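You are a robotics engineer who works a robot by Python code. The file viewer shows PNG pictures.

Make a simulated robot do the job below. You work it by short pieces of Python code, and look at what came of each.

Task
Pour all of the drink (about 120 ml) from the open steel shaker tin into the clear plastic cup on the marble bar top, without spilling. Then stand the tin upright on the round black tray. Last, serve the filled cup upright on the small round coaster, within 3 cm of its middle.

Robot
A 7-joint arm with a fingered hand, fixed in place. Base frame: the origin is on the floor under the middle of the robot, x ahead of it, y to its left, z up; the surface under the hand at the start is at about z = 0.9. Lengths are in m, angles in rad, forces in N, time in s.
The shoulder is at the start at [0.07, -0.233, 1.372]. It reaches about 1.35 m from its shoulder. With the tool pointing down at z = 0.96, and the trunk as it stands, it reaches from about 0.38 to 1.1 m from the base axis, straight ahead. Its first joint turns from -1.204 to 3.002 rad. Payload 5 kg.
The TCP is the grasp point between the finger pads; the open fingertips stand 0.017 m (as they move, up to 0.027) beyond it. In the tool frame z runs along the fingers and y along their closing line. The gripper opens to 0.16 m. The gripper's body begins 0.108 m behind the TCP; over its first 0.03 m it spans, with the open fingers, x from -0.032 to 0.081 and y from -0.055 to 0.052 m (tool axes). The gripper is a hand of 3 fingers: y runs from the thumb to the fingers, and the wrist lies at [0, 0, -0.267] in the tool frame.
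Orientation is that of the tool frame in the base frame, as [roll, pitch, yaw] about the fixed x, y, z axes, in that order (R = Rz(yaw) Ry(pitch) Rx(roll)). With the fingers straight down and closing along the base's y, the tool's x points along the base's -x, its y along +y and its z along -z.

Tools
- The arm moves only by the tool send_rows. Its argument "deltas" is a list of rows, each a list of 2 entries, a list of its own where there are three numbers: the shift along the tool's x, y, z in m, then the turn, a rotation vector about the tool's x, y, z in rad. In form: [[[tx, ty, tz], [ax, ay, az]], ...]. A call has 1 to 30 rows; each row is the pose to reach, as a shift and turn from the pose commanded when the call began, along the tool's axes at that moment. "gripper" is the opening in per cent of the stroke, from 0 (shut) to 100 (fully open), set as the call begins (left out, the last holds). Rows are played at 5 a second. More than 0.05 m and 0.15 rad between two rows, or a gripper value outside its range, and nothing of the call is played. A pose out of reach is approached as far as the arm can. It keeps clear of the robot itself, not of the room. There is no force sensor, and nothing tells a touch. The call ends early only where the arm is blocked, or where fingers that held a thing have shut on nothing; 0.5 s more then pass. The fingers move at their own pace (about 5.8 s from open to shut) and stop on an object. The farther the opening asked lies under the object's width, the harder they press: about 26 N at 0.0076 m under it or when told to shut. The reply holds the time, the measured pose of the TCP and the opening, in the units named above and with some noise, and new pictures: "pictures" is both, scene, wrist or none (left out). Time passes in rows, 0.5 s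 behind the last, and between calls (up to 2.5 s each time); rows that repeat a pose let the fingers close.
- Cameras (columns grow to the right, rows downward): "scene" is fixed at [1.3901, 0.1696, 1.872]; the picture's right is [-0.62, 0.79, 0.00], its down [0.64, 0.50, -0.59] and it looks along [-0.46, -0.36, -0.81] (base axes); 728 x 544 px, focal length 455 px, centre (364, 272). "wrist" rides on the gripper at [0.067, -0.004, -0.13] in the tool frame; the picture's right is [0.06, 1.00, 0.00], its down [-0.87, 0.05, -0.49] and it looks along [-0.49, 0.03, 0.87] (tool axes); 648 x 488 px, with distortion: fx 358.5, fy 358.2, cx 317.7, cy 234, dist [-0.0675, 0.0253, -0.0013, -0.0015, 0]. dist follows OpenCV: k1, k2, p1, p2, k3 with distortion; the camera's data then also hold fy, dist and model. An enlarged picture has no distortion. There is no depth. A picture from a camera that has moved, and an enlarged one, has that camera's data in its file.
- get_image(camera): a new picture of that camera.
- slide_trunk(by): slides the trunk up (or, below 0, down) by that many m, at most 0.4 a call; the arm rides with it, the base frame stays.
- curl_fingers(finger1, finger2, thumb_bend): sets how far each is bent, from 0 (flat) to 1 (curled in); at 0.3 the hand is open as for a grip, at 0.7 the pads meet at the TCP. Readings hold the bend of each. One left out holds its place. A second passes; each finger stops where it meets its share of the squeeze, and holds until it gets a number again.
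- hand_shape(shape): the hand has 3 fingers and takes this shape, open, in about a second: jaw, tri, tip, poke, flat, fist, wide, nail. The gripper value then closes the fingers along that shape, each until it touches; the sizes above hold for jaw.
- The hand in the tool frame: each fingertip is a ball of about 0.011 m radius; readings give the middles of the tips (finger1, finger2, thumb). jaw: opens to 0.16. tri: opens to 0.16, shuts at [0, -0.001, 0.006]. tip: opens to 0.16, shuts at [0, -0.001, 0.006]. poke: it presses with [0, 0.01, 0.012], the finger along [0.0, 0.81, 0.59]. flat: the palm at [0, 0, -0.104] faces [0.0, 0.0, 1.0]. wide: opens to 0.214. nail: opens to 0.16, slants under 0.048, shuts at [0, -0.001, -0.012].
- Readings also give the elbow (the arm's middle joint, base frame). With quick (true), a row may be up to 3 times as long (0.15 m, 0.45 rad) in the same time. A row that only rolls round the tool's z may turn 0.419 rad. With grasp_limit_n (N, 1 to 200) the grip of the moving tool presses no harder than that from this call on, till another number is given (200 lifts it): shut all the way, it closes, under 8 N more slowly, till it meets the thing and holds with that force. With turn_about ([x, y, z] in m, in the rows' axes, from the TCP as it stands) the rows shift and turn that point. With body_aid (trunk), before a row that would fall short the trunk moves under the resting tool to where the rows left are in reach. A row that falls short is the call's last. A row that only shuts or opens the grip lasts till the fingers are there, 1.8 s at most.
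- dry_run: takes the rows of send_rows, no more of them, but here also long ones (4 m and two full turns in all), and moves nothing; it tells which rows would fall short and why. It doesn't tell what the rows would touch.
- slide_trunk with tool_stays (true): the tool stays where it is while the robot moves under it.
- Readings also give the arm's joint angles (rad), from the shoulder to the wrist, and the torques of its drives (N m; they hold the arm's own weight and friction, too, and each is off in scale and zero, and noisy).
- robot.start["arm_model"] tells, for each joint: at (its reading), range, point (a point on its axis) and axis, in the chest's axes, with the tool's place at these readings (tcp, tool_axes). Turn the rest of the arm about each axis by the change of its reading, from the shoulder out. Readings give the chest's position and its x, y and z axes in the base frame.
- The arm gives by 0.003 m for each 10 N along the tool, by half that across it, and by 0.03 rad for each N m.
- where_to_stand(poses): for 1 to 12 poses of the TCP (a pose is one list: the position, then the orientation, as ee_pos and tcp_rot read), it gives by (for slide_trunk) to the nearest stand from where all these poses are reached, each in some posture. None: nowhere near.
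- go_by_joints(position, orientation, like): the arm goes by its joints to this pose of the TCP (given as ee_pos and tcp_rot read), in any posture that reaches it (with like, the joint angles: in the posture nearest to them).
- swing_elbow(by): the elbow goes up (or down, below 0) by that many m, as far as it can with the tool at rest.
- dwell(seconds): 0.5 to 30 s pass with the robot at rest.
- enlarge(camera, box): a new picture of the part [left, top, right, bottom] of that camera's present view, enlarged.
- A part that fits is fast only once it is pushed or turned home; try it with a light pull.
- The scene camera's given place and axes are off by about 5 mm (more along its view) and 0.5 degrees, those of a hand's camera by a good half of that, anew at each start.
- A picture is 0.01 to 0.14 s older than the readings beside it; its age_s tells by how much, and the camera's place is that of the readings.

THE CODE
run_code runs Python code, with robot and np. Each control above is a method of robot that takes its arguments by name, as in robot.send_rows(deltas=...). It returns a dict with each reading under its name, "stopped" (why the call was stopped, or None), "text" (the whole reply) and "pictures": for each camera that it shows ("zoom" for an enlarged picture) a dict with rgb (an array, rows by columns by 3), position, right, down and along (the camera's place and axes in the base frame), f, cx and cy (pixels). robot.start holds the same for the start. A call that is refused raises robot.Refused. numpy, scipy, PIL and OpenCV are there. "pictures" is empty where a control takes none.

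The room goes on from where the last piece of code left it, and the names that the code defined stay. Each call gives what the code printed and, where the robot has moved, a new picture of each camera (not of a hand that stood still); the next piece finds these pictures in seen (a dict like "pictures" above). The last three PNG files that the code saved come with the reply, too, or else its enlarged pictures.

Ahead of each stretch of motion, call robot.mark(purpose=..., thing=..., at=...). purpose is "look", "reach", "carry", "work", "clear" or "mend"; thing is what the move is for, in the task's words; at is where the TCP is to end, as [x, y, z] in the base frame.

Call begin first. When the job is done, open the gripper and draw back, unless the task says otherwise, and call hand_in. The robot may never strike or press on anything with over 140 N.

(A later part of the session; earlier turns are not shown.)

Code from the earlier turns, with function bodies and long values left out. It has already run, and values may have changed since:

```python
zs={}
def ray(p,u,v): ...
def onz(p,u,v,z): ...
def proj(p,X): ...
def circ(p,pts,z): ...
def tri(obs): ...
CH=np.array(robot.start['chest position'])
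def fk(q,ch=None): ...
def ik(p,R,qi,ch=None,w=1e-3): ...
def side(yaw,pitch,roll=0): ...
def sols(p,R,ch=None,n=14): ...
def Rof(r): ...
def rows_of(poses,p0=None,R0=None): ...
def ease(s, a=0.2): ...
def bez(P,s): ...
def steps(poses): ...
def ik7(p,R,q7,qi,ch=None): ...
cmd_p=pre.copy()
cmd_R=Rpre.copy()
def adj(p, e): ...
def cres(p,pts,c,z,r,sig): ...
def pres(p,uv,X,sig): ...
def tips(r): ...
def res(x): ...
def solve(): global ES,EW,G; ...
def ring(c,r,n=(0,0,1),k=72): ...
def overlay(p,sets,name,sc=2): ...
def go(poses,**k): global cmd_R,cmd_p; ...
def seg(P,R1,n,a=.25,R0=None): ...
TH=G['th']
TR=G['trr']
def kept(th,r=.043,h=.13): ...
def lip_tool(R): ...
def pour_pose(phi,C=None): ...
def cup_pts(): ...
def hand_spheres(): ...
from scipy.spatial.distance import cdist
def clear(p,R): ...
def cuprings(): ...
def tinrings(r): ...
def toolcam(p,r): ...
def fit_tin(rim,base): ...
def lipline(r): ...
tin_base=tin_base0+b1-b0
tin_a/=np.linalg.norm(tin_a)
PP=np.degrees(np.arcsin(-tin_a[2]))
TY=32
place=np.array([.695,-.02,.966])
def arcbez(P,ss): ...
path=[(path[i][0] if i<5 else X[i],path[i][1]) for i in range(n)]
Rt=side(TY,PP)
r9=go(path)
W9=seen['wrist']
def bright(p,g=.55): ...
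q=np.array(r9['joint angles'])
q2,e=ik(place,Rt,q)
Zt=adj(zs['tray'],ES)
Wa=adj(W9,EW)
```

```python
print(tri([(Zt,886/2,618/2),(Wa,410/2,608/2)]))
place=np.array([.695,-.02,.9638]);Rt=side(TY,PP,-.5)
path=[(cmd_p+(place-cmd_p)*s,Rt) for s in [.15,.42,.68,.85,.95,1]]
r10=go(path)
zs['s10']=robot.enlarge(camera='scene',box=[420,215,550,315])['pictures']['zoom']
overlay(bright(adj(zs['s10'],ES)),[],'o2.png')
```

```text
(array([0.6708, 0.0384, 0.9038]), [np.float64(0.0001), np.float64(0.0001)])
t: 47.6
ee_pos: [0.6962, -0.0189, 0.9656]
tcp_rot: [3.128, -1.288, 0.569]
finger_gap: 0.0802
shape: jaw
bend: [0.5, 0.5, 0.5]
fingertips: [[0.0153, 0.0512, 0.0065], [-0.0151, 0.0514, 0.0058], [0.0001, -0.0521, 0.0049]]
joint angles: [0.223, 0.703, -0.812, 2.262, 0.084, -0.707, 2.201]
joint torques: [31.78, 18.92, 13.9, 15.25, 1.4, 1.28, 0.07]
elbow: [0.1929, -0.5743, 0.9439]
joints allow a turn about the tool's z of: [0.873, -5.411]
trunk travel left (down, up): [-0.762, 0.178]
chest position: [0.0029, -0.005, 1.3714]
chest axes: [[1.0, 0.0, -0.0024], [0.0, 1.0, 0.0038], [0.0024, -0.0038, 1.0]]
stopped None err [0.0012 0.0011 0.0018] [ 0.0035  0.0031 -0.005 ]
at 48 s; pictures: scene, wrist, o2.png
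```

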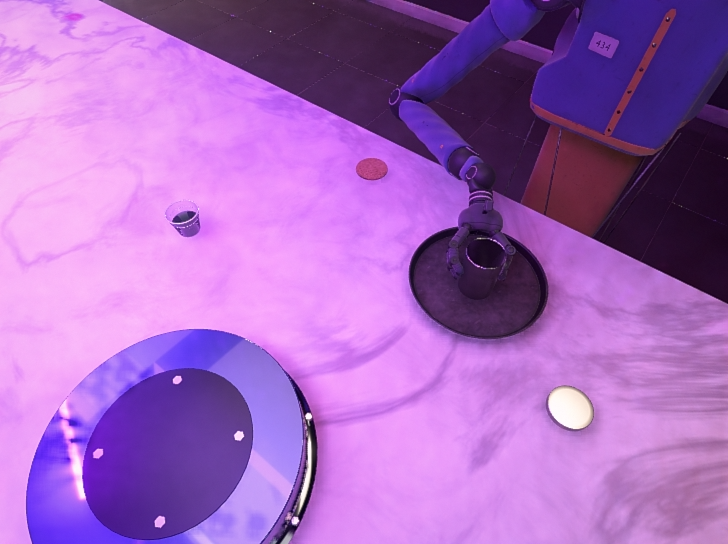

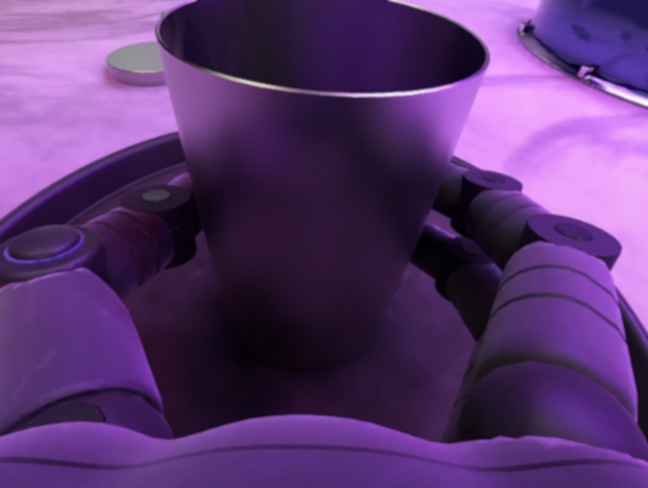

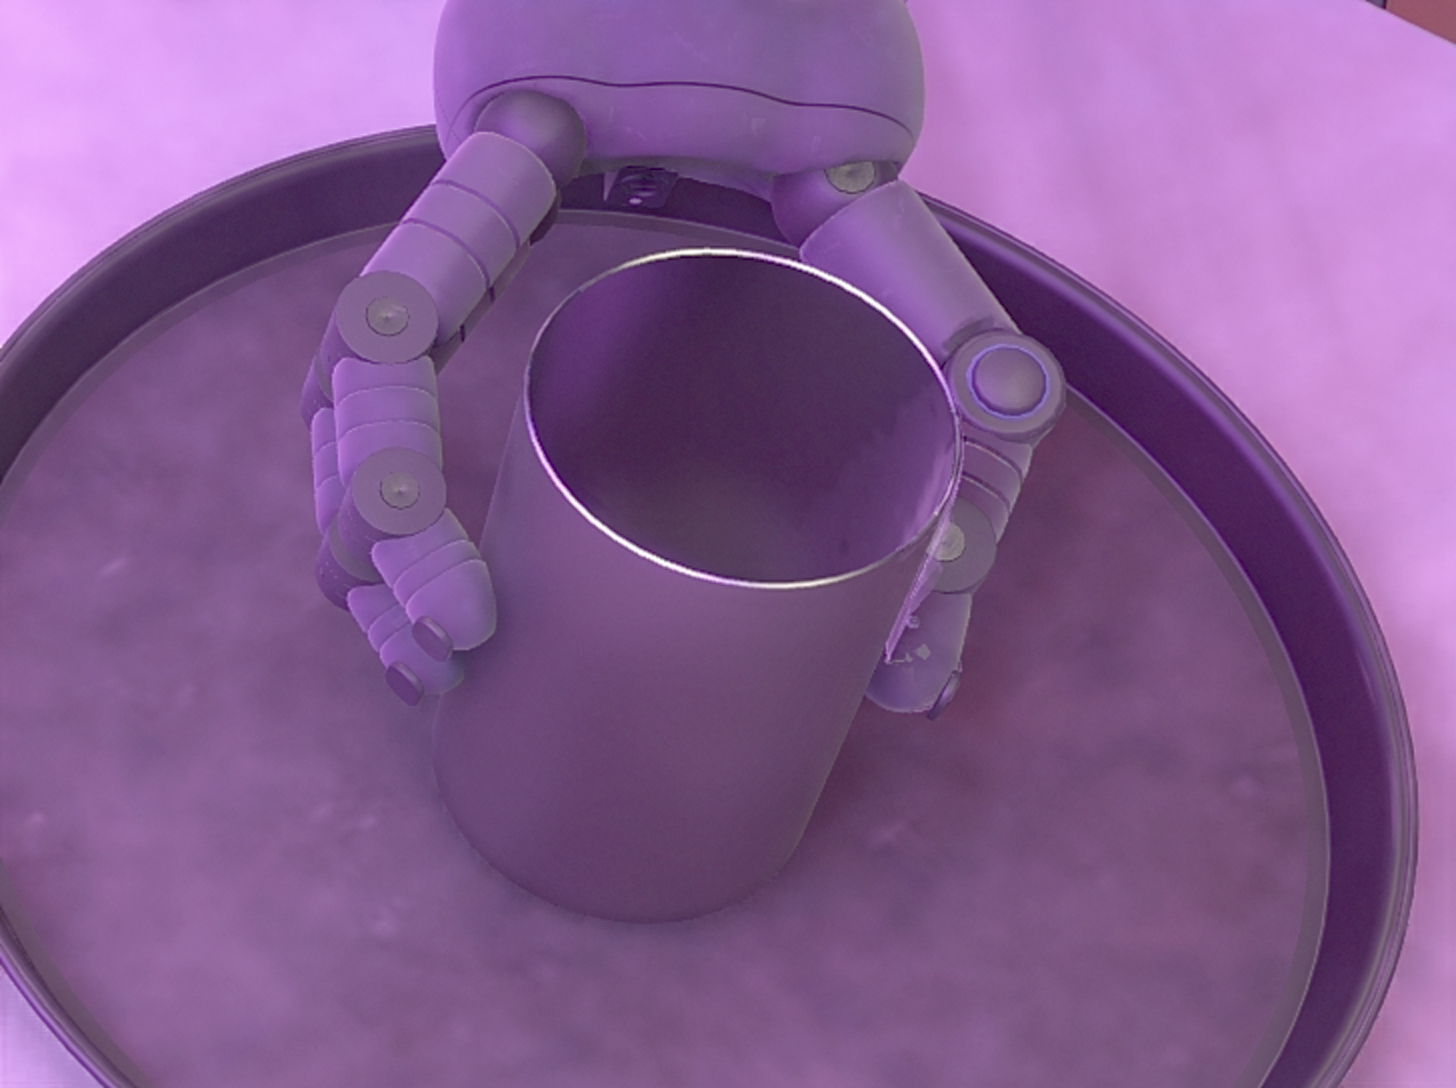

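```python
def hs(gap):
    t=gap/2+.011;o=[]
    for x,sg in [(0,-1),(.015,1),(-.015,1)]:
        K=np.array([[x,sg*.036,-.104,.016],[x,sg*.072,-.06,.017],[x,sg*(t+np.interp(gap,[.08,.128,.16],[.012,.004,-.003])),-.02,.014],[x,sg*t,.006,.012]])
        for a,b in zip(K[:-1],K[1:]):o+=[a+(b-a)*s for s in np.linspace(0,1,5)]
    o+=[[0,-.022,-.135,.036],[0,.022,-.135,.036],[.062,0,-.13,.025],[0,0,-.21,.04],[0,0,-.267,.05]]
    return np.array(o)
TINW=np.vstack([ring([.695,-.019,.904+TH*s],TR) for s in np.linspace(0,1,20)])
def clear2(p,R,gap=.128):
    H=hs(gap);X=p+H[:,:3]@R.T
    return np.array([(cdist(X,TINW).min(1)-H[:,3]).min(),(cdist(X,cup_pts()).min(1)-H[:,3]).min(),(X[:,2]-H[:,3]).min()-G['zt']])
CY,CP=-18,35
Rc=side(CY,CP);cg=np.array([G['cx'],G['cy'],G['zt']+.041])-.004*Rc[:,2]
cpre=cg-.10*Rc[:,2]
n=30;k=np.arange(1,n+1);s=ease(k/n,.2)
f=np.array([np.cos(np.radians(TY)),np.sin(np.radians(TY)),0])
X=arcbez([cmd_p,cmd_p-.12*f+[0,0,.05],cmd_p-.17*f+[0,0,.10],[.62,-.35,1.13],cpre-.14*Rc[:,2],cpre],s)
u=np.clip((s-.12)/.88,0,1);u=u*u*(3-2*u)
tocup=[(X[i],side(TY+(CY-TY)*u[i],PP+(CP-PP)*u[i])) for i in range(n)]
print(steps(tocup))
q=np.array(r10['joint angles'])
KY=8;Rk=side(KY,CP);kp=np.array([G['kx'],G['ky'],G['zt']+.046])-.004*Rk[:,2]
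rest=[(cg,Rc)]+[(bez([cg,cg+[0,0,.1],kp+[0,0,.1],kp],t),side(CY+(KY-CY)*t,CP)) for t in np.linspace(.1,1,8)]+[(kp-.09*Rk[:,2],Rk)]
for p,R in tocup+rest:
    q,e=ik(p,R,q);print(p,clear2(p,R),q.round(2),fk(q)[2][3].round(2),round(e,4))
print(robot.dry_run(deltas=rows_of(tocup))['text'])
print(robot.dry_run(deltas=rows_of(tocup[1::2]+rest))['text'])
```

```text
(np.float64(0.03652081379933393), 0.06618170062641551)
[ 0.6926 -0.0215  0.965 ] [0.017  0.6535 0.0354] [ 0.22  0.72 -0.81  2.26  0.08 -0.69  2.22] [ 0.19 -0.58  0.95] 0.0
[ 0.6855 -0.0259  0.9686] [0.017  0.6526 0.039 ] [ 0.21  0.73 -0.8   2.28  0.08 -0.69  2.22] [ 0.19 -0.59  0.95] 0.0
[ 0.6738 -0.0335  0.9748] [0.0192 0.6509 0.0452] [ 0.19  0.75 -0.8   2.31  0.09 -0.7   2.22] [ 0.18 -0.6   0.96] 0.0
[ 0.6581 -0.0445  0.984 ] [0.0254 0.6483 0.0544] [ 0.17  0.79 -0.79  2.35  0.1  -0.71  2.23] [ 0.17 -0.61  0.97] 0.0
[ 0.6397 -0.0603  0.9967] [0.0363 0.6436 0.0671] [ 0.15  0.84 -0.77  2.4   0.11 -0.71  2.25] [ 0.15 -0.63  0.98] 0.0
[ 0.622  -0.0837  1.0127] [0.0506 0.6332 0.0831] [ 0.12  0.91 -0.75  2.45  0.11 -0.7   2.29] [ 0.14 -0.66  1.01] 0.0
[ 0.6109 -0.1142  1.0291] [0.0645 0.6151 0.0995] [ 0.11  1.01 -0.72  2.49  0.11 -0.68  2.36] [ 0.13 -0.69  1.05] 0.0
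[ 0.6078 -0.1478  1.043 ] [0.0779 0.5914 0.1133] [ 0.08  1.1  -0.68  2.49  0.1  -0.63  2.44] [ 0.12 -0.72  1.1 ] 0.0074
[ 0.6105 -0.1824  1.054 ] [0.0939 0.5646 0.1244] [ 0.06  1.19 -0.63  2.49  0.11 -0.59  2.52] [ 0.11 -0.75  1.14] 0.0109
[ 0.6171 -0.2173  1.0627] [0.1126 0.536  0.133 ] [ 0.04  1.28 -0.6   2.49  0.12 -0.58  2.6 ] [ 0.11 -0.77  1.19] 0.0097
[ 0.6264 -0.252   1.0694] [0.134  0.5052 0.1397] [ 0.04  1.36 -0.59  2.49  0.14 -0.59  2.68] [ 0.11 -0.78  1.24] 0.005
[ 0.6378 -0.2863  1.0744] [0.1579 0.4741 0.1447] [ 0.04  1.44 -0.57  2.49  0.14 -0.61  2.76] [ 0.1  -0.79  1.28] 0.0
[ 0.6506 -0.3203  1.0781] [0.1838 0.4432 0.1484] [ 0.04  1.5  -0.56  2.46  0.14 -0.61  2.84] [ 0.1  -0.79  1.31] 0.0
[ 0.6647 -0.3539  1.0805] [0.2117 0.4126 0.1509] [ 0.05  1.54 -0.55  2.44  0.11 -0.62  2.92] [ 0.1  -0.79  1.34] 0.0
[ 0.6799 -0.3871  1.0819] [0.2411 0.3826 0.1522] [-0.02  1.57 -0.47  2.4   0.09 -0.64  2.98] [ 0.1  -0.8   1.35] 0.0036
[ 0.6959 -0.4199  1.0821] [0.2719 0.3531 0.1525] [ 0.78  1.58 -1.27  2.37  0.11 -0.66  2.98] [ 0.1  -0.8   1.36] 0.0145
[ 0.7129 -0.4522  1.0814] [0.3015 0.3233 0.1518] [ 2.07  1.59 -2.55  2.33  0.1  -0.67  2.98] [ 0.09 -0.8   1.35] 0.0252
[ 0.7306 -0.4841  1.0797] [0.3316 0.2943 0.1501] [ 2.07  1.59 -2.55  2.28  0.12 -0.68  2.98] [ 0.09 -0.8   1.35] 0.0366
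[ 0.7491 -0.5155  1.0769] [0.3628 0.2659 0.1474] [ 2.06  1.58 -2.55  2.24  0.14 -0.69  2.98] [ 0.1  -0.8   1.35] 0.0485
[ 0.7684 -0.5462  1.0731] [0.3944 0.2381 0.1436] [ 0.09  0.71  0.37  2.13 -1.12 -0.85  2.98] [ 0.14 -0.61  0.96] 0.0001
[ 0.7885 -0.5763  1.0683] [0.4239 0.211  0.1388] [ 0.13  0.72  0.35  2.06 -1.11 -0.88  2.97] [ 0.16 -0.62  0.97] 0.0
[ 0.8095 -0.6056  1.0622] [0.4536 0.1846 0.1328] [ 0.17  0.73  0.33  1.98 -1.08 -0.91  2.94] [ 0.17 -0.62  0.97] 0.0
[ 0.8314 -0.6339  1.0547] [0.4836 0.1588 0.1254] [ 0.21  0.74  0.3   1.91 -1.03 -0.92  2.9 ] [ 0.19 -0.62  0.98] 0.0
[ 0.8544 -0.6607  1.0456] [0.5135 0.1336 0.1163] [ 0.25  0.74  0.27  1.82 -0.98 -0.93  2.85] [ 0.2  -0.62  0.99] 0.0
[ 0.8766 -0.6836  1.0355] [0.5269 0.1109 0.1062] [ 0.28  0.75  0.24  1.74 -0.91 -0.92  2.79] [ 0.22 -0.62  0.99] 0.0
[ 0.8958 -0.7003  1.0255] [0.5378 0.0924 0.0962] [ 0.31  0.75  0.21  1.68 -0.85 -0.91  2.74] [ 0.23 -0.62  1.  ] 0.0
[ 0.9115 -0.7115  1.0163] [0.5453 0.0776 0.0871] [ 0.34  0.75  0.18  1.62 -0.81 -0.89  2.7 ] [ 0.24 -0.62  1.  ] 0.0
[ 0.923  -0.7179  1.0088] [0.5498 0.0666 0.0796] [ 0.35  0.75  0.15  1.59 -0.77 -0.88  2.67] [ 0.24 -0.62  1.  ] 0.0
[ 0.9301 -0.7209  1.0039] [0.5519 0.0596 0.0746] [ 0.36  0.75  0.14  1.56 -0.75 -0.87  2.65] [ 0.25 -0.62  1.01] 0.0
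[ 0.9325 -0.7218  1.0022] [0.5524 0.0572 0.0729] [ 0.37  0.75  0.14  1.56 -0.74 -0.86  2.65] [ 0.25 -0.62  1.01] 0.0
[ 1.0104 -0.7471  0.9448] [0.5769 0.0195 0.0156] [ 0.5   0.72 -0.02  1.28 -0.55 -0.74  2.47] [ 0.31 -0.6   1.02] 0.0
[ 0.996  -0.7401  0.972 ] [0.58   0.0157 0.0427] [ 0.49  0.74  0.03  1.34 -0.65 -0.75  2.51] [ 0.3  -0.61  1.02] 0.0
[ 0.9424 -0.7138  0.9984] [0.5655 0.0397 0.0691] [ 0.38  0.77  0.12  1.52 -0.8  -0.76  2.62] [ 0.25 -0.63  1.02] 0.0
[ 0.8611 -0.674   1.0152] [0.5283 0.1044 0.0859] [ 0.21  0.8   0.25  1.74 -0.94 -0.75  2.78] [ 0.19 -0.64  1.  ] 0.0
[ 0.7654 -0.6271  1.0222] [0.4707 0.1965 0.0929] [ 0.01  0.8   0.41  1.98 -1.06 -0.72  2.91] [ 0.11 -0.65  0.99] 0.0
[ 0.6682 -0.5795  1.0193] [0.4233 0.2947 0.09  ] [-0.19  0.75  0.57  2.2  -1.14 -0.68  2.98] [ 0.02 -0.63  0.98] 0.0
[ 0.5826 -0.5376  1.0063] [0.3994 0.3821 0.077 ] [-0.37  0.66  0.71  2.36 -1.17 -0.61  2.96] [-0.06 -0.6   0.96] 0.0
[ 0.5217 -0.5078  0.9832] [0.3916 0.4438 0.054 ] [-0.49  0.54  0.79  2.44 -1.17 -0.53  2.85] [-0.13 -0.55  0.95] 0.0
[ 0.4985 -0.4965  0.9498] [0.393  0.4658 0.0206] [-0.53  0.45  0.8   2.42 -1.14 -0.47  2.7 ] [-0.16 -0.5   0.93] 0.0
[ 0.4255 -0.5067  1.0015] [0.4386 0.5328 0.0722] [-1.08  0.69  0.93  2.49 -0.67 -0.27  2.78] [-0.29 -0.61  1.16] 0.0147
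would fall short: row 9, 10, 16, 17, 18, 19, 20, 21, 22, 23, 24, 25 (row 9: joint 4 at its end (1 is at the shoulder); short by 0.037 m and 0.035 rad; another posture of the arm reaches the last pose; with body_aid the robot looks for a place from which the rows are in reach)
fingertips at the last pose, as now bent (base frame): [[0.929, -0.774, 1.011], [0.913, -0.77, 0.986], [0.952, -0.674, 0.999]]
would fall short: row 5, 25 (row 5: joint 4 at its end (1 is at the shoulder); short by 0.074 m and 0.07 rad; the last pose is in reach with the trunk moved by 0.05 m; with body_aid the robot looks for a place from which the rows are in reach)
fingertips at the last pose, as now bent (base frame): [[0.446, -0.555, 1.01], [0.429, -0.559, 0.986], [0.422, -0.455, 0.999]]
at 48 s; pictures: scene, wrist
```

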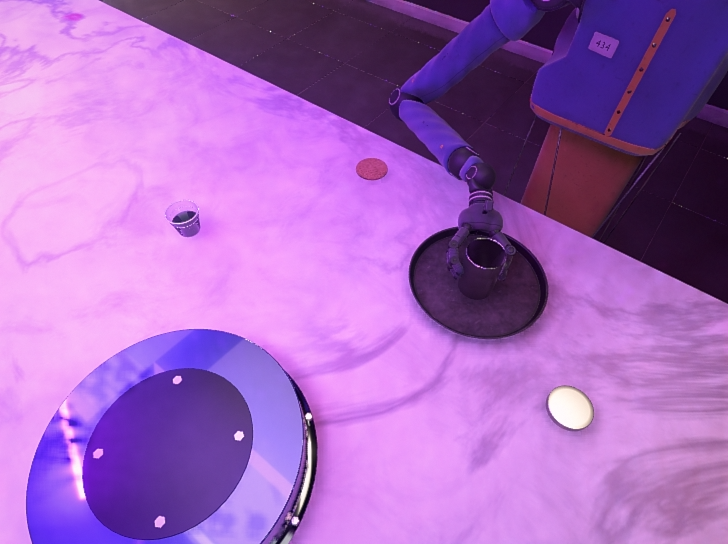

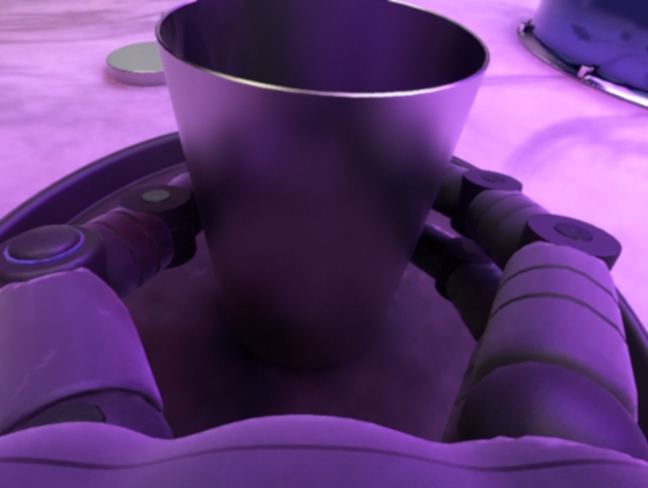

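```python
UP=.14;ch=CH+[0,0,UP]
def plan(CY,CP,KY,p0,verbose=True):
    Rc=side(CY,CP);cg=np.array([G['cx'],G['cy'],G['zt']+.041])-.004*Rc[:,2];cpre=cg-.10*Rc[:,2]
    s=ease(np.arange(1,23)/22,.22)
    X=arcbez([p0,p0+[.03,-.25,.03],cpre-.13*Rc[:,2]+[0,.03,0],cpre],s)
    tocup=[(X[i],side(TY+(CY-TY)*s[i],PP+(CP-PP)*s[i]**2)) for i in range(len(s))]
    Rk=side(KY,CP);kp=np.array([G['kx'],G['ky'],G['zt']+.046])-.004*Rk[:,2]
    rest=[(cg,Rc)]+[(bez([cg,cg+[0,0,.07],kp+[0,0,.07],kp],t),side(CY+(KY-CY)*t,CP)) for t in np.linspace(.1,1,8)]+[(kp-.09*Rk[:,2]+[0,0,.03],Rk)]
    q=np.array(r10['joint angles'])
    for i,(p,R) in enumerate(tocup+rest):
        q,e=ik(p,R,q,ch)
        if verbose and (i%3==0 or i>21):print(p,clear2(p,R),q.round(2),fk(q,ch)[2][3].round(2),round(e,4))
    return tocup,rest
print([clear2(cmd_p+[0,0,d],cmd_R)[0].round(3) for d in np.linspace(0,UP,8)])
_=plan(-18,30,5,cmd_p+[0,0,UP])
```

```text
[np.float64(0.017), np.float64(0.017), np.float64(0.017), np.float64(0.017), np.float64(0.018), np.float64(0.021), np.float64(0.033), np.float64(0.049)]
[ 0.6956 -0.0245  1.1043] [0.0508 0.6607 0.1747] [ 0.22  0.72 -0.8   2.26  0.08 -0.69  2.22] [ 0.19 -0.58  1.09] 0.0
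[ 0.705  -0.0928  1.1096] [0.0638 0.5988 0.1799] [ 0.18  0.81 -0.75  2.27  0.11 -0.68  2.28] [ 0.17 -0.62  1.12] 0.0
[ 0.7281 -0.2212  1.1088] [0.0986 0.4824 0.1791] [ 0.12  0.98 -0.65  2.25  0.16 -0.64  2.41] [ 0.14 -0.69  1.18] 0.0
[ 0.7579 -0.3512  1.0976] [0.2106 0.3622 0.1679] [ 0.07  1.12 -0.57  2.17  0.18 -0.61  2.57] [ 0.12 -0.73  1.25] 0.0
[ 0.7947 -0.4782  1.0778] [0.3329 0.2497 0.1481] [ 0.06  1.19 -0.52  2.03  0.13 -0.59  2.73] [ 0.12 -0.75  1.29] 0.0
[ 0.8416 -0.6001  1.0489] [0.4519 0.1507 0.1193] [ 0.13  1.18 -0.49  1.83  0.   -0.57  2.85] [ 0.13 -0.75  1.29] 0.0
[ 0.8996 -0.6957  1.012 ] [0.5292 0.0804 0.0824] [ 0.27  1.09 -0.49  1.58 -0.14 -0.56  2.87] [ 0.17 -0.72  1.25] 0.0
[ 0.9278 -0.7202  0.9945] [0.5418 0.0576 0.065 ] [ 0.34  1.03 -0.5   1.46 -0.17 -0.56  2.85] [ 0.2  -0.7   1.23] 0.0
[ 1.0102 -0.747   0.9445] [0.5695 0.0202 0.015 ] [ 0.53  0.87 -0.58  1.13 -0.16 -0.42  2.72] [ 0.29 -0.65  1.2 ] 0.0
[ 0.9959 -0.74    0.9636] [0.5707 0.015  0.034 ] [ 0.5   0.92 -0.56  1.21 -0.2  -0.42  2.74] [ 0.27 -0.67  1.21] 0.0
[ 0.9422 -0.7137  0.9822] [0.554  0.0329 0.0527] [ 0.38  1.02 -0.53  1.4  -0.2  -0.44  2.81] [ 0.21 -0.7   1.23] 0.0
[ 0.861  -0.6739  0.9942] [0.5266 0.0997 0.0647] [ 0.2   1.16 -0.52  1.64 -0.12 -0.48  2.9 ] [ 0.15 -0.74  1.28] 0.0
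[ 0.7652 -0.627   0.9994] [0.4687 0.1945 0.0699] [-0.01  1.33 -0.54  1.87  0.07 -0.52  2.96] [ 0.1  -0.77  1.36] 0.0
[ 0.668  -0.5794  0.9976] [0.4226 0.295  0.0681] [-0.18  1.47 -0.64  2.05  0.34 -0.55  2.93] [ 0.09 -0.79  1.43] 0.0
[ 0.5824 -0.5375  0.9888] [0.3983 0.3843 0.0593] [-0.3   1.54 -0.74  2.17  0.61 -0.53  2.79] [ 0.08 -0.79  1.46] 0.0
[ 0.5215 -0.5077  0.9728] [0.3901 0.4474 0.0433] [-0.38  1.53 -0.82  2.22  0.78 -0.47  2.65] [ 0.08 -0.79  1.46] 0.0
[ 0.4983 -0.4963  0.9495] [0.3909 0.4699 0.02  ] [-0.41  1.51 -0.84  2.2   0.8  -0.4   2.6 ] [ 0.07 -0.79  1.44] 0.0
[ 0.4206 -0.5031  1.0245] [0.4358 0.5447 0.095 ] [-0.49  1.7  -1.02  2.37  1.1  -0.33  2.54] [ 0.11 -0.79  1.54] 0.0
at 48 s; pictures: none, as the robot has not moved
```

```python
robot.mark(purpose='clear',thing='steel shaker tin',at=(cmd_p+[0,0,UP]).tolist())
r11=go([(cmd_p,cmd_R)],gripper=80)
if r11['finger_gap']>.115:
    r12=robot.slide_trunk(by=UP);print(r12['text'])
    cmd_p=cmd_p+[0,0,UP]
```

```text
t: 49.2
ee_pos: [0.6955, -0.0189, 0.9651]
tcp_rot: [3.128, -1.286, 0.569]
finger_gap: 0.1272
shape: jaw
bend: [0.38, 0.38, 0.39]
fingertips: [[0.015, 0.0742, 0.0071], [-0.0156, 0.0736, 0.0067], [0.0005, -0.0759, 0.0053]]
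joint angles: [0.222, 0.703, -0.812, 2.262, 0.086, -0.707, 2.199]
joint torques: [31.99, 17.71, 13.88, 17.9, 1.46, 1.72, 0.19]
elbow: [0.1959, -0.5728, 0.9423]
joints allow a turn about the tool's z of: [0.873, -5.411]
trunk travel left (down, up): [-0.762, 0.178]
chest position: [0.003, -0.0051, 1.3713]
chest axes: [[1.0, 0.0, -0.0025], [0.0, 1.0, 0.0039], [0.0025, -0.0039, 1.0]]
stopped None err [0.0005 0.0011 0.0013] [ 0.0024  0.0048 -0.005 ]
t: 51.5
ee_pos: [0.6954, -0.0192, 1.1045]
tcp_rot: [3.129, -1.286, 0.569]
finger_gap: 0.1272
shape: jaw
bend: [0.38, 0.38, 0.39]
fingertips: [[0.015, 0.0742, 0.0071], [-0.0156, 0.0736, 0.0067], [0.0005, -0.0759, 0.0053]]
joint angles: [0.225, 0.705, -0.819, 2.26, 0.089, -0.705, 2.201]
joint torques: [31.38, 18.97, 13.34, 18.32, 1.55, 1.42, -0.04]
elbow: [0.1943, -0.577, 1.0801]
trunk travel left (down, up): [-0.902, 0.038]
chest position: [0.0046, -0.006, 1.5114]
chest axes: [[1.0, 0.0, -0.0025], [0.0, 1.0, 0.0039], [0.0025, -0.0039, 1.0]]
at 51 s; pictures: scene, wrist
```

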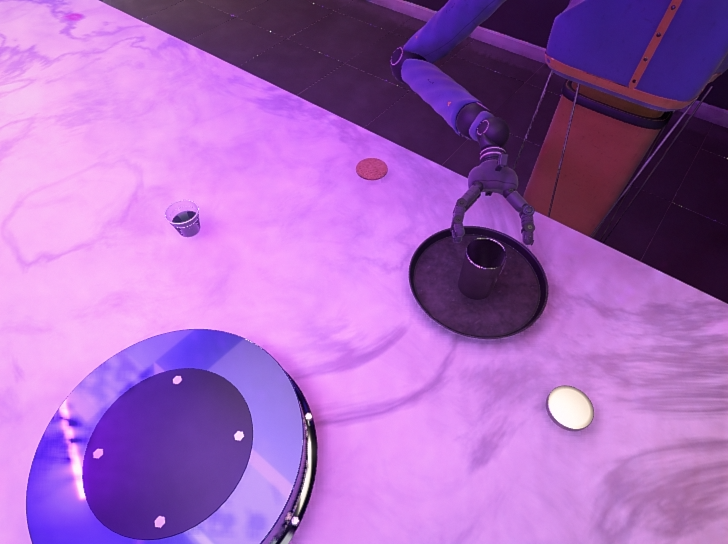

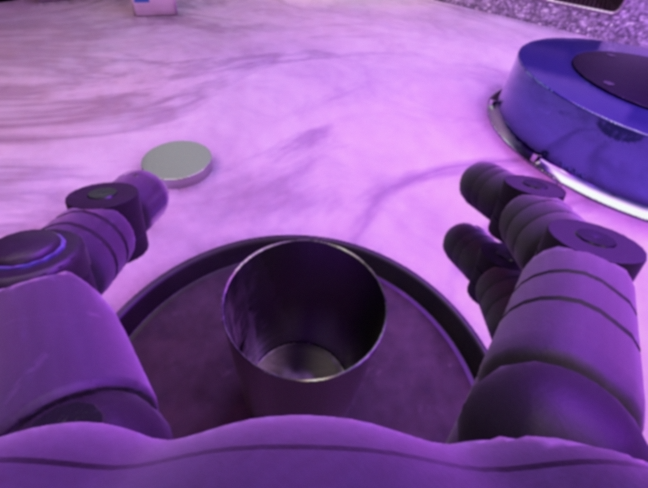

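```python
for a in [(-18,30,5),(-22,30,-5),(-22,27,-5),(-25,30,-10),(-20,25,0)]:
    tocup,rest=plan(*a,cmd_p,verbose=False)
    print(a,steps(tocup),robot.dry_run(deltas=rows_of(tocup[2:]+rest))['text'])
```

```text
(-18, 30, 5) (np.float64(0.04460076781274935), 0.05585691601273724) every row is in reach
fingertips at the last pose, as now bent (base frame): [[0.441, -0.575, 1.035], [0.426, -0.576, 1.009], [0.419, -0.426, 1.023]]
(-22, 30, -5) (np.float64(0.04424650806047771), 0.05958454232533277) every row is in reach
fingertips at the last pose, as now bent (base frame): [[0.428, -0.563, 1.035], [0.413, -0.561, 1.009], [0.432, -0.413, 1.023]]
(-22, 27, -5) (np.float64(0.044174351756783664), 0.05782768097528091) every row is in reach
fingertips at the last pose, as now bent (base frame): [[0.425, -0.563, 1.031], [0.412, -0.561, 1.004], [0.43, -0.412, 1.018]]
(-25, 30, -10) (np.float64(0.043993904545333105), 0.06240819388451798) every row is in reach
fingertips at the last pose, as now bent (base frame): [[0.422, -0.556, 1.035], [0.408, -0.554, 1.009], [0.439, -0.407, 1.023]]
(-20, 25, 0) (np.float64(0.044319141804419426), 0.054909643461092075) every row is in reach
fingertips at the last pose, as now bent (base frame): [[0.43, -0.569, 1.028], [0.417, -0.569, 1.001], [0.421, -0.419, 1.016]]
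at 51 s; pictures: scene, wrist
```

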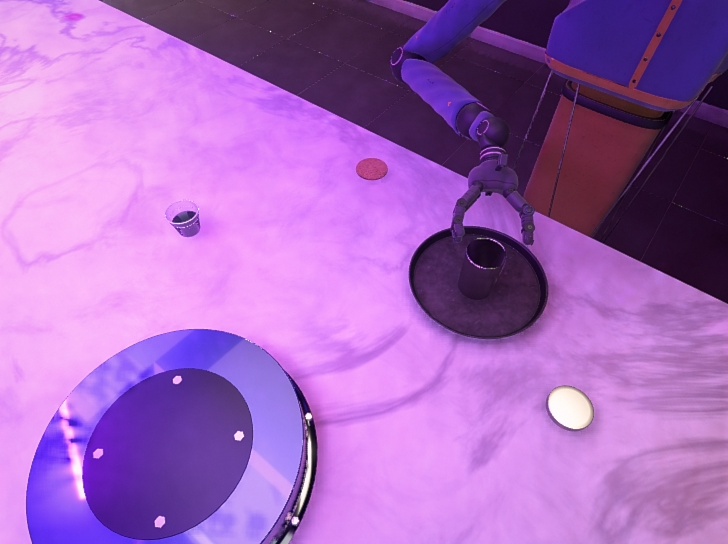

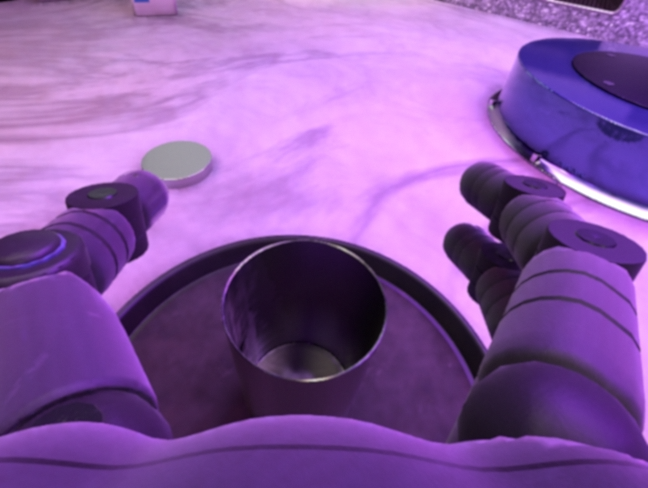

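```python
CY,CP,KY=-22,30,-5
Rc=side(CY,CP);cg=np.array([G['cx'],G['cy']-.0005,G['zt']+.041])-.004*Rc[:,2];cpre=cg-.10*Rc[:,2]
P=[cmd_p,cmd_p+[.03,-.25,.03],cpre-.13*Rc[:,2],cpre]
X=np.array([bez(P,t) for t in np.linspace(0,1,300)]+[cpre+(cg-cpre)*t for t in np.linspace(.01,1,100)])
L=np.r_[0,np.cumsum(np.linalg.norm(np.diff(X,axis=0),axis=1))]
v=np.r_[np.linspace(.15,1,5),np.ones(11),np.linspace(.95,.08,13)];d=np.cumsum(v)/v.sum()*L[-1]
u=np.clip(d/(L[-1]-.06),0,1);u=ease(u,.15)
path=[(np.array([np.interp(t,L,X[:,j]) for j in range(3)]),side(TY+(CY-TY)*w,PP+(CP-PP)*w*w)) for t,w in zip(d,u)]
cl=np.min([clear2(*c,gap=.12) for c in path],0);dr=robot.dry_run(deltas=rows_of(path))['text']
print(steps(path),cl,dr)
if cl.min()>.012 and dr.startswith('every'):
    robot.mark(purpose='reach',thing='filled clear plastic cup',at=cg.tolist())
    r13=go(path,gripper=75,pictures='wrist')
    W13=r13['pictures']['wrist']
    zs['s13']=robot.enlarge(camera='scene',box=[135,165,265,265])['pictures']['zoom']
    overlay(adj(zs['s13'],ES),cuprings(),'o2.png')
    overlay(adj(W13,EW),cuprings(),'o3.png')
```

```text
(np.float64(0.041988627185716554), 0.061891492753132216) [0.0496 0.0162 0.015 ] every row is in reach
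fingertips at the last pose, as now bent (base frame): [[0.995, -0.82, 0.955], [0.982, -0.814, 0.929], [1.043, -0.677, 0.943]]
t: 58.1
ee_pos: [1.0085, -0.7462, 0.9457]
tcp_rot: [-3.139, -1.046, -0.383]
finger_gap: 0.1166
shape: jaw
bend: [0.4, 0.4, 0.41]
fingertips: [[0.0146, 0.0705, 0.0056], [-0.0154, 0.0702, 0.0063], [-0.0004, -0.0719, 0.0047]]
joint angles: [0.431, 0.745, -0.288, 1.185, -0.157, -0.545, 2.494]
joint torques: [52.06, 39.24, 17.06, 15.08, 1.69, 1.22, 0.04]
elbow: [0.2771, -0.6041, 1.1451]
joints allow a turn about the tool's z of: [4.014, -6.283]
trunk travel left (down, up): [-0.902, 0.038]
chest position: [0.0059, -0.0084, 1.5112]
chest axes: [[1.0, 0.0001, -0.0039], [0.0, 1.0, 0.0056], [0.0039, -0.0056, 1.0]]
stopped None err [-0.0018  0.0011  0.0012] [0.0017 0.0006 0.0032]
at 58 s; pictures: scene, wrist, o2.png, o3.png
```

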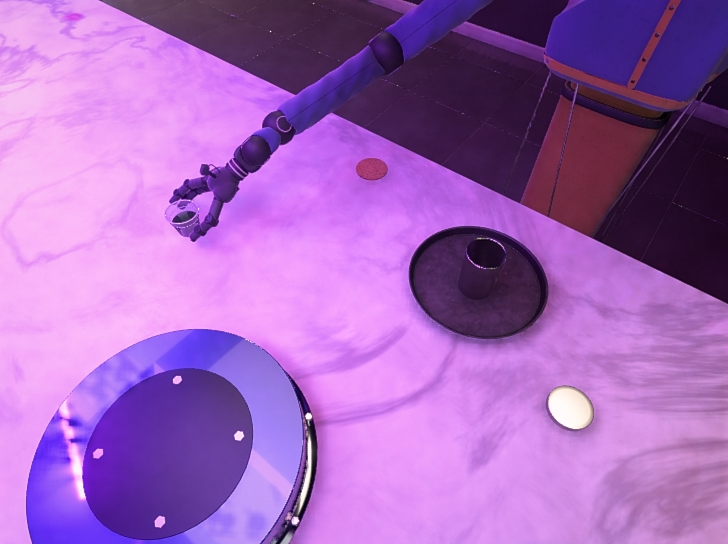

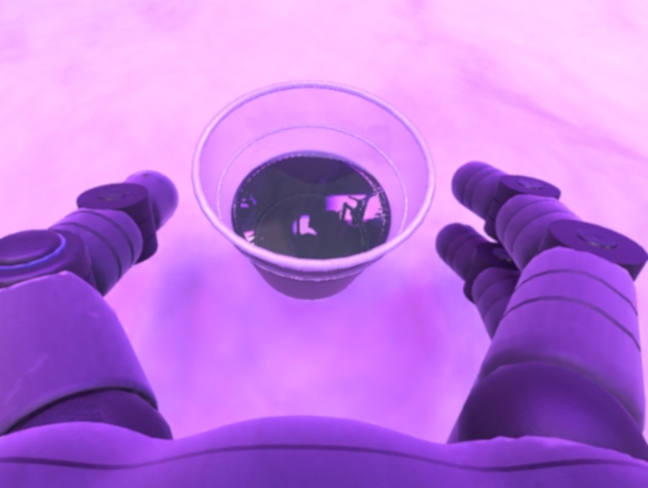

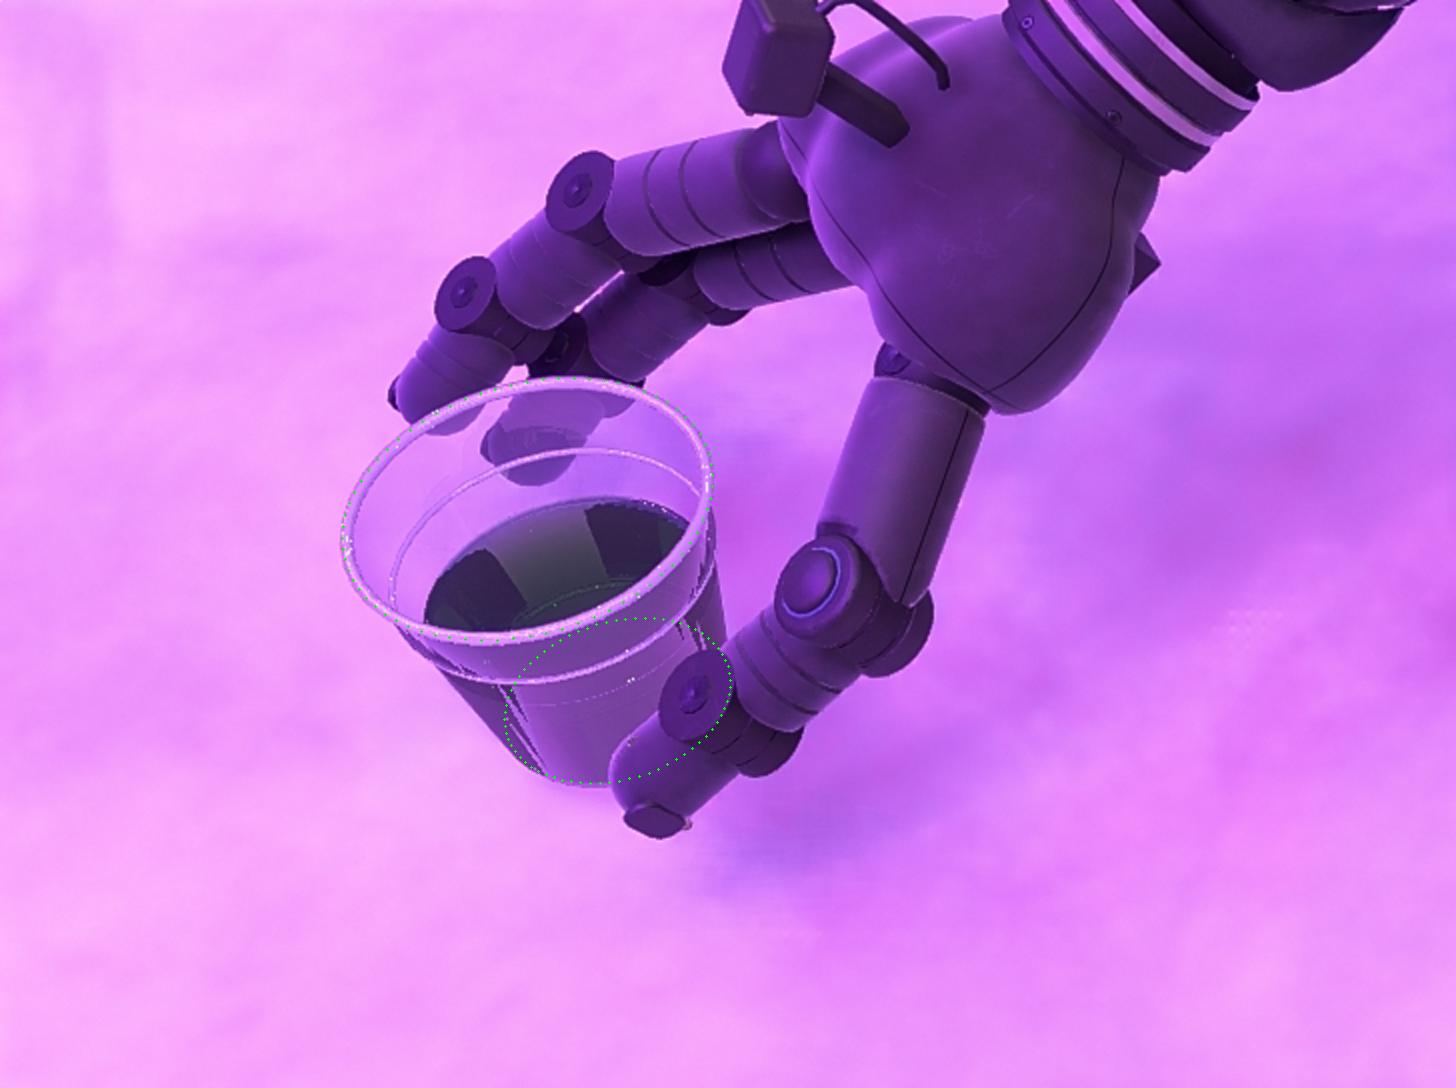

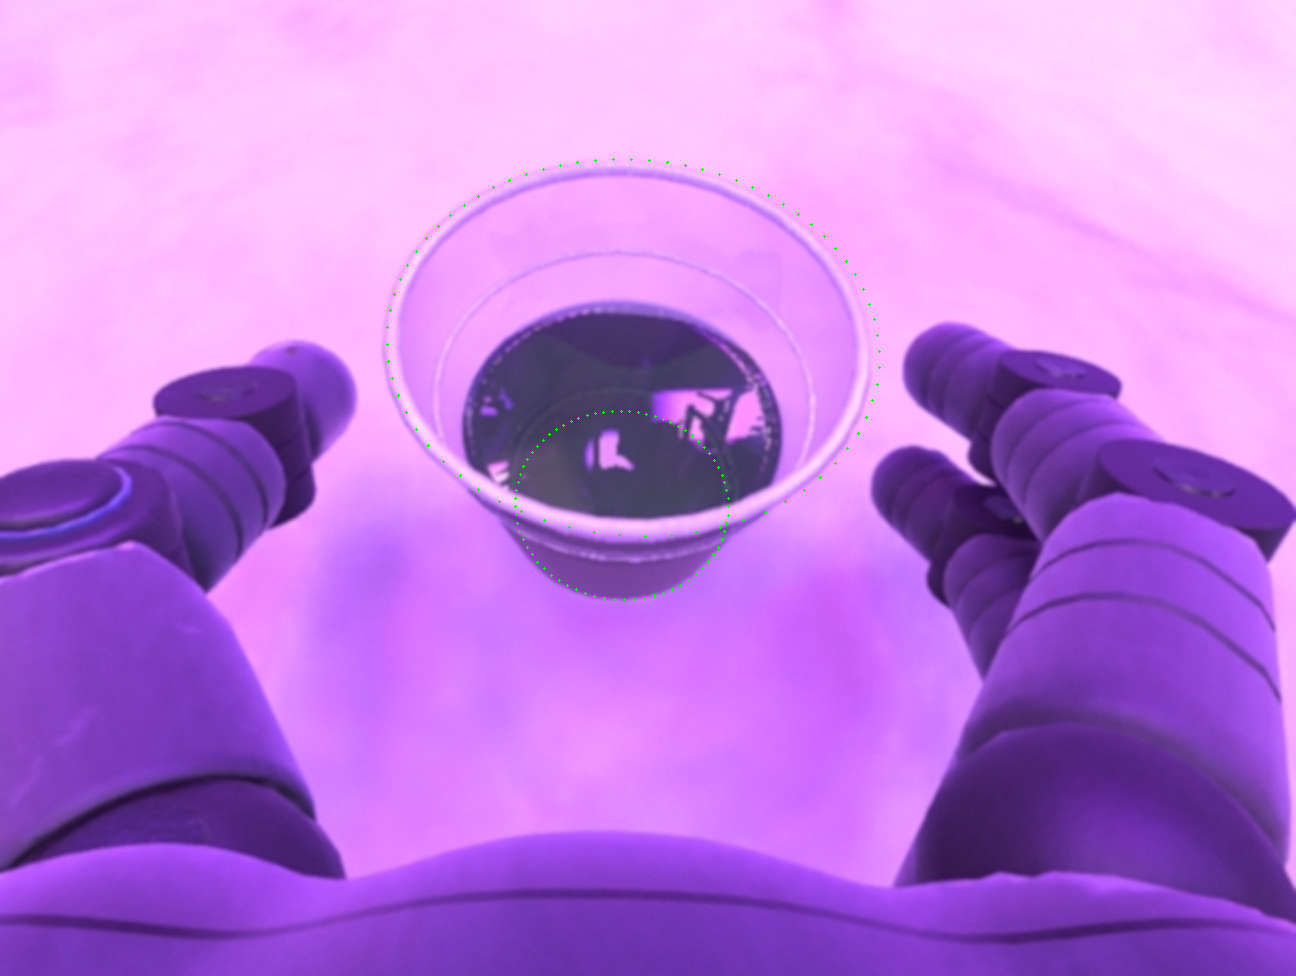

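```python
fw=np.array([np.cos(np.radians(CY)),np.sin(np.radians(CY)),0])
r14=go([(cg+.0015*fw,Rc)]*10,gripper=0,grasp_limit_n=6,pictures='wrist')
```

```text
t: 60.6
ee_pos: [1.0119, -0.7473, 0.9456]
tcp_rot: [-3.139, -1.046, -0.382]
finger_gap: 0.0703
shape: jaw
bend: [0.52, 0.54, 0.52]
fingertips: [[0.0143, 0.0463, 0.0068], [-0.0155, 0.0426, 0.006], [0.0, -0.0487, 0.0049]]
joint angles: [0.435, 0.744, -0.29, 1.18, -0.159, -0.545, 2.492]
joint torques: [52.73, 40.59, 17.62, 14.02, 1.89, 1.09, 0.13]
elbow: [0.2806, -0.6056, 1.1472]
joints allow a turn about the tool's z of: [4.014, -6.283]
trunk travel left (down, up): [-0.902, 0.038]
chest position: [0.0059, -0.0084, 1.5112]
chest axes: [[1.0, 0.0, -0.0038], [0.0, 1.0, 0.0056], [0.0038, -0.0056, 1.0]]
stopped None err [0.0002 0.0005 0.0011] [0.0017 0.0006 0.0042]
at 61 s; pictures: scene, wrist
```

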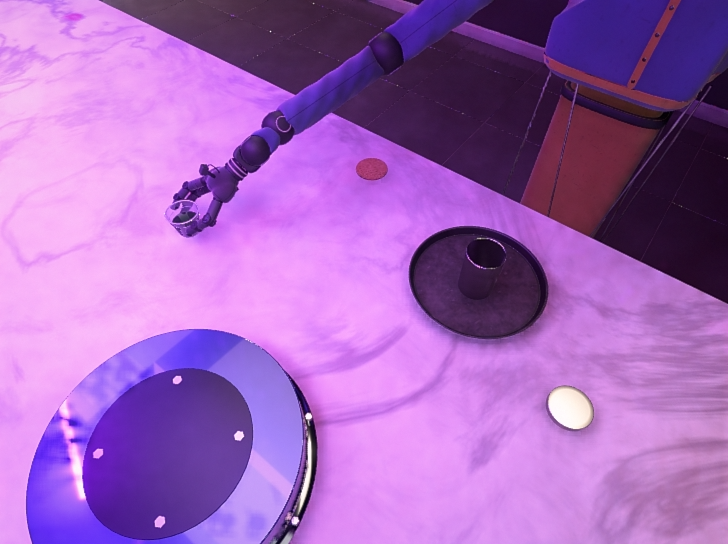

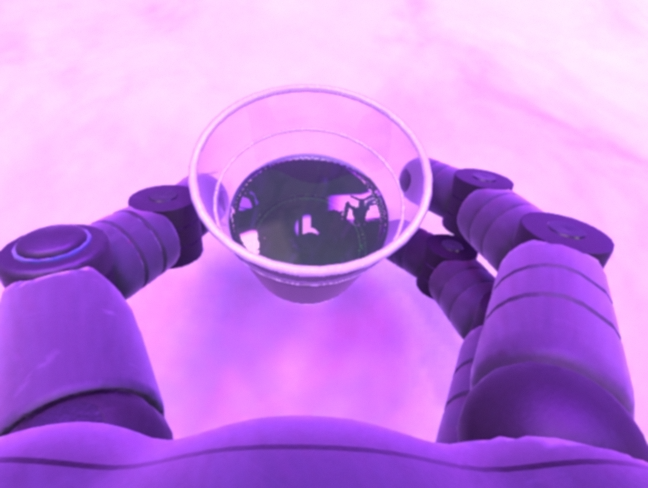

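```python
W14=seen['wrist']
Rk=side(KY,CP)
cup_base_t=Rof(r14).T@(np.array([G['cx'],G['cy'],G['zt']])-r14['ee_pos'])
kp=np.array([G['kx'],G['ky'],G['zt']+.005])-Rk@cup_base_t;print(kp)
robot.mark(purpose='carry',thing='filled clear plastic cup to the small round coaster',at=kp.tolist())
r15=go(seg([cmd_p,cmd_p+[0,0,.02],cmd_p+[-.008,.004,.03]],Rc,6,a=.4),pictures='wrist')
zs['s15']=robot.enlarge(camera='scene',box=[135,155,265,255])['pictures']['zoom']
overlay(zs['s15'],[],'o2.png')
```

```text
[ 0.4999 -0.4957  0.9506]
t: 62.1
ee_pos: [1.0025, -0.7434, 0.9747]
tcp_rot: [-3.139, -1.046, -0.382]
finger_gap: 0.0671
shape: jaw
bend: [0.53, 0.55, 0.52]
fingertips: [[0.0158, 0.0448, 0.0062], [-0.0158, 0.0402, 0.007], [0.0003, -0.0475, 0.0054]]
joint angles: [0.415, 0.773, -0.271, 1.257, -0.19, -0.595, 2.527]
joint torques: [54.68, 40.54, 19.07, 15.57, 2.15, 1.31, -0.01]
elbow: [0.2647, -0.6159, 1.1528]
joints allow a turn about the tool's z of: [4.014, -6.283]
trunk travel left (down, up): [-0.902, 0.038]
chest position: [0.0059, -0.0086, 1.5115]
chest axes: [[1.0, 0.0001, -0.0038], [-0.0001, 1.0, 0.0058], [0.0038, -0.0058, 1.0]]
stopped None err [-0.0012  0.0004  0.0002] [0.0017 0.0006 0.0042]
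at 62 s; pictures: scene, wrist, o2.png
```

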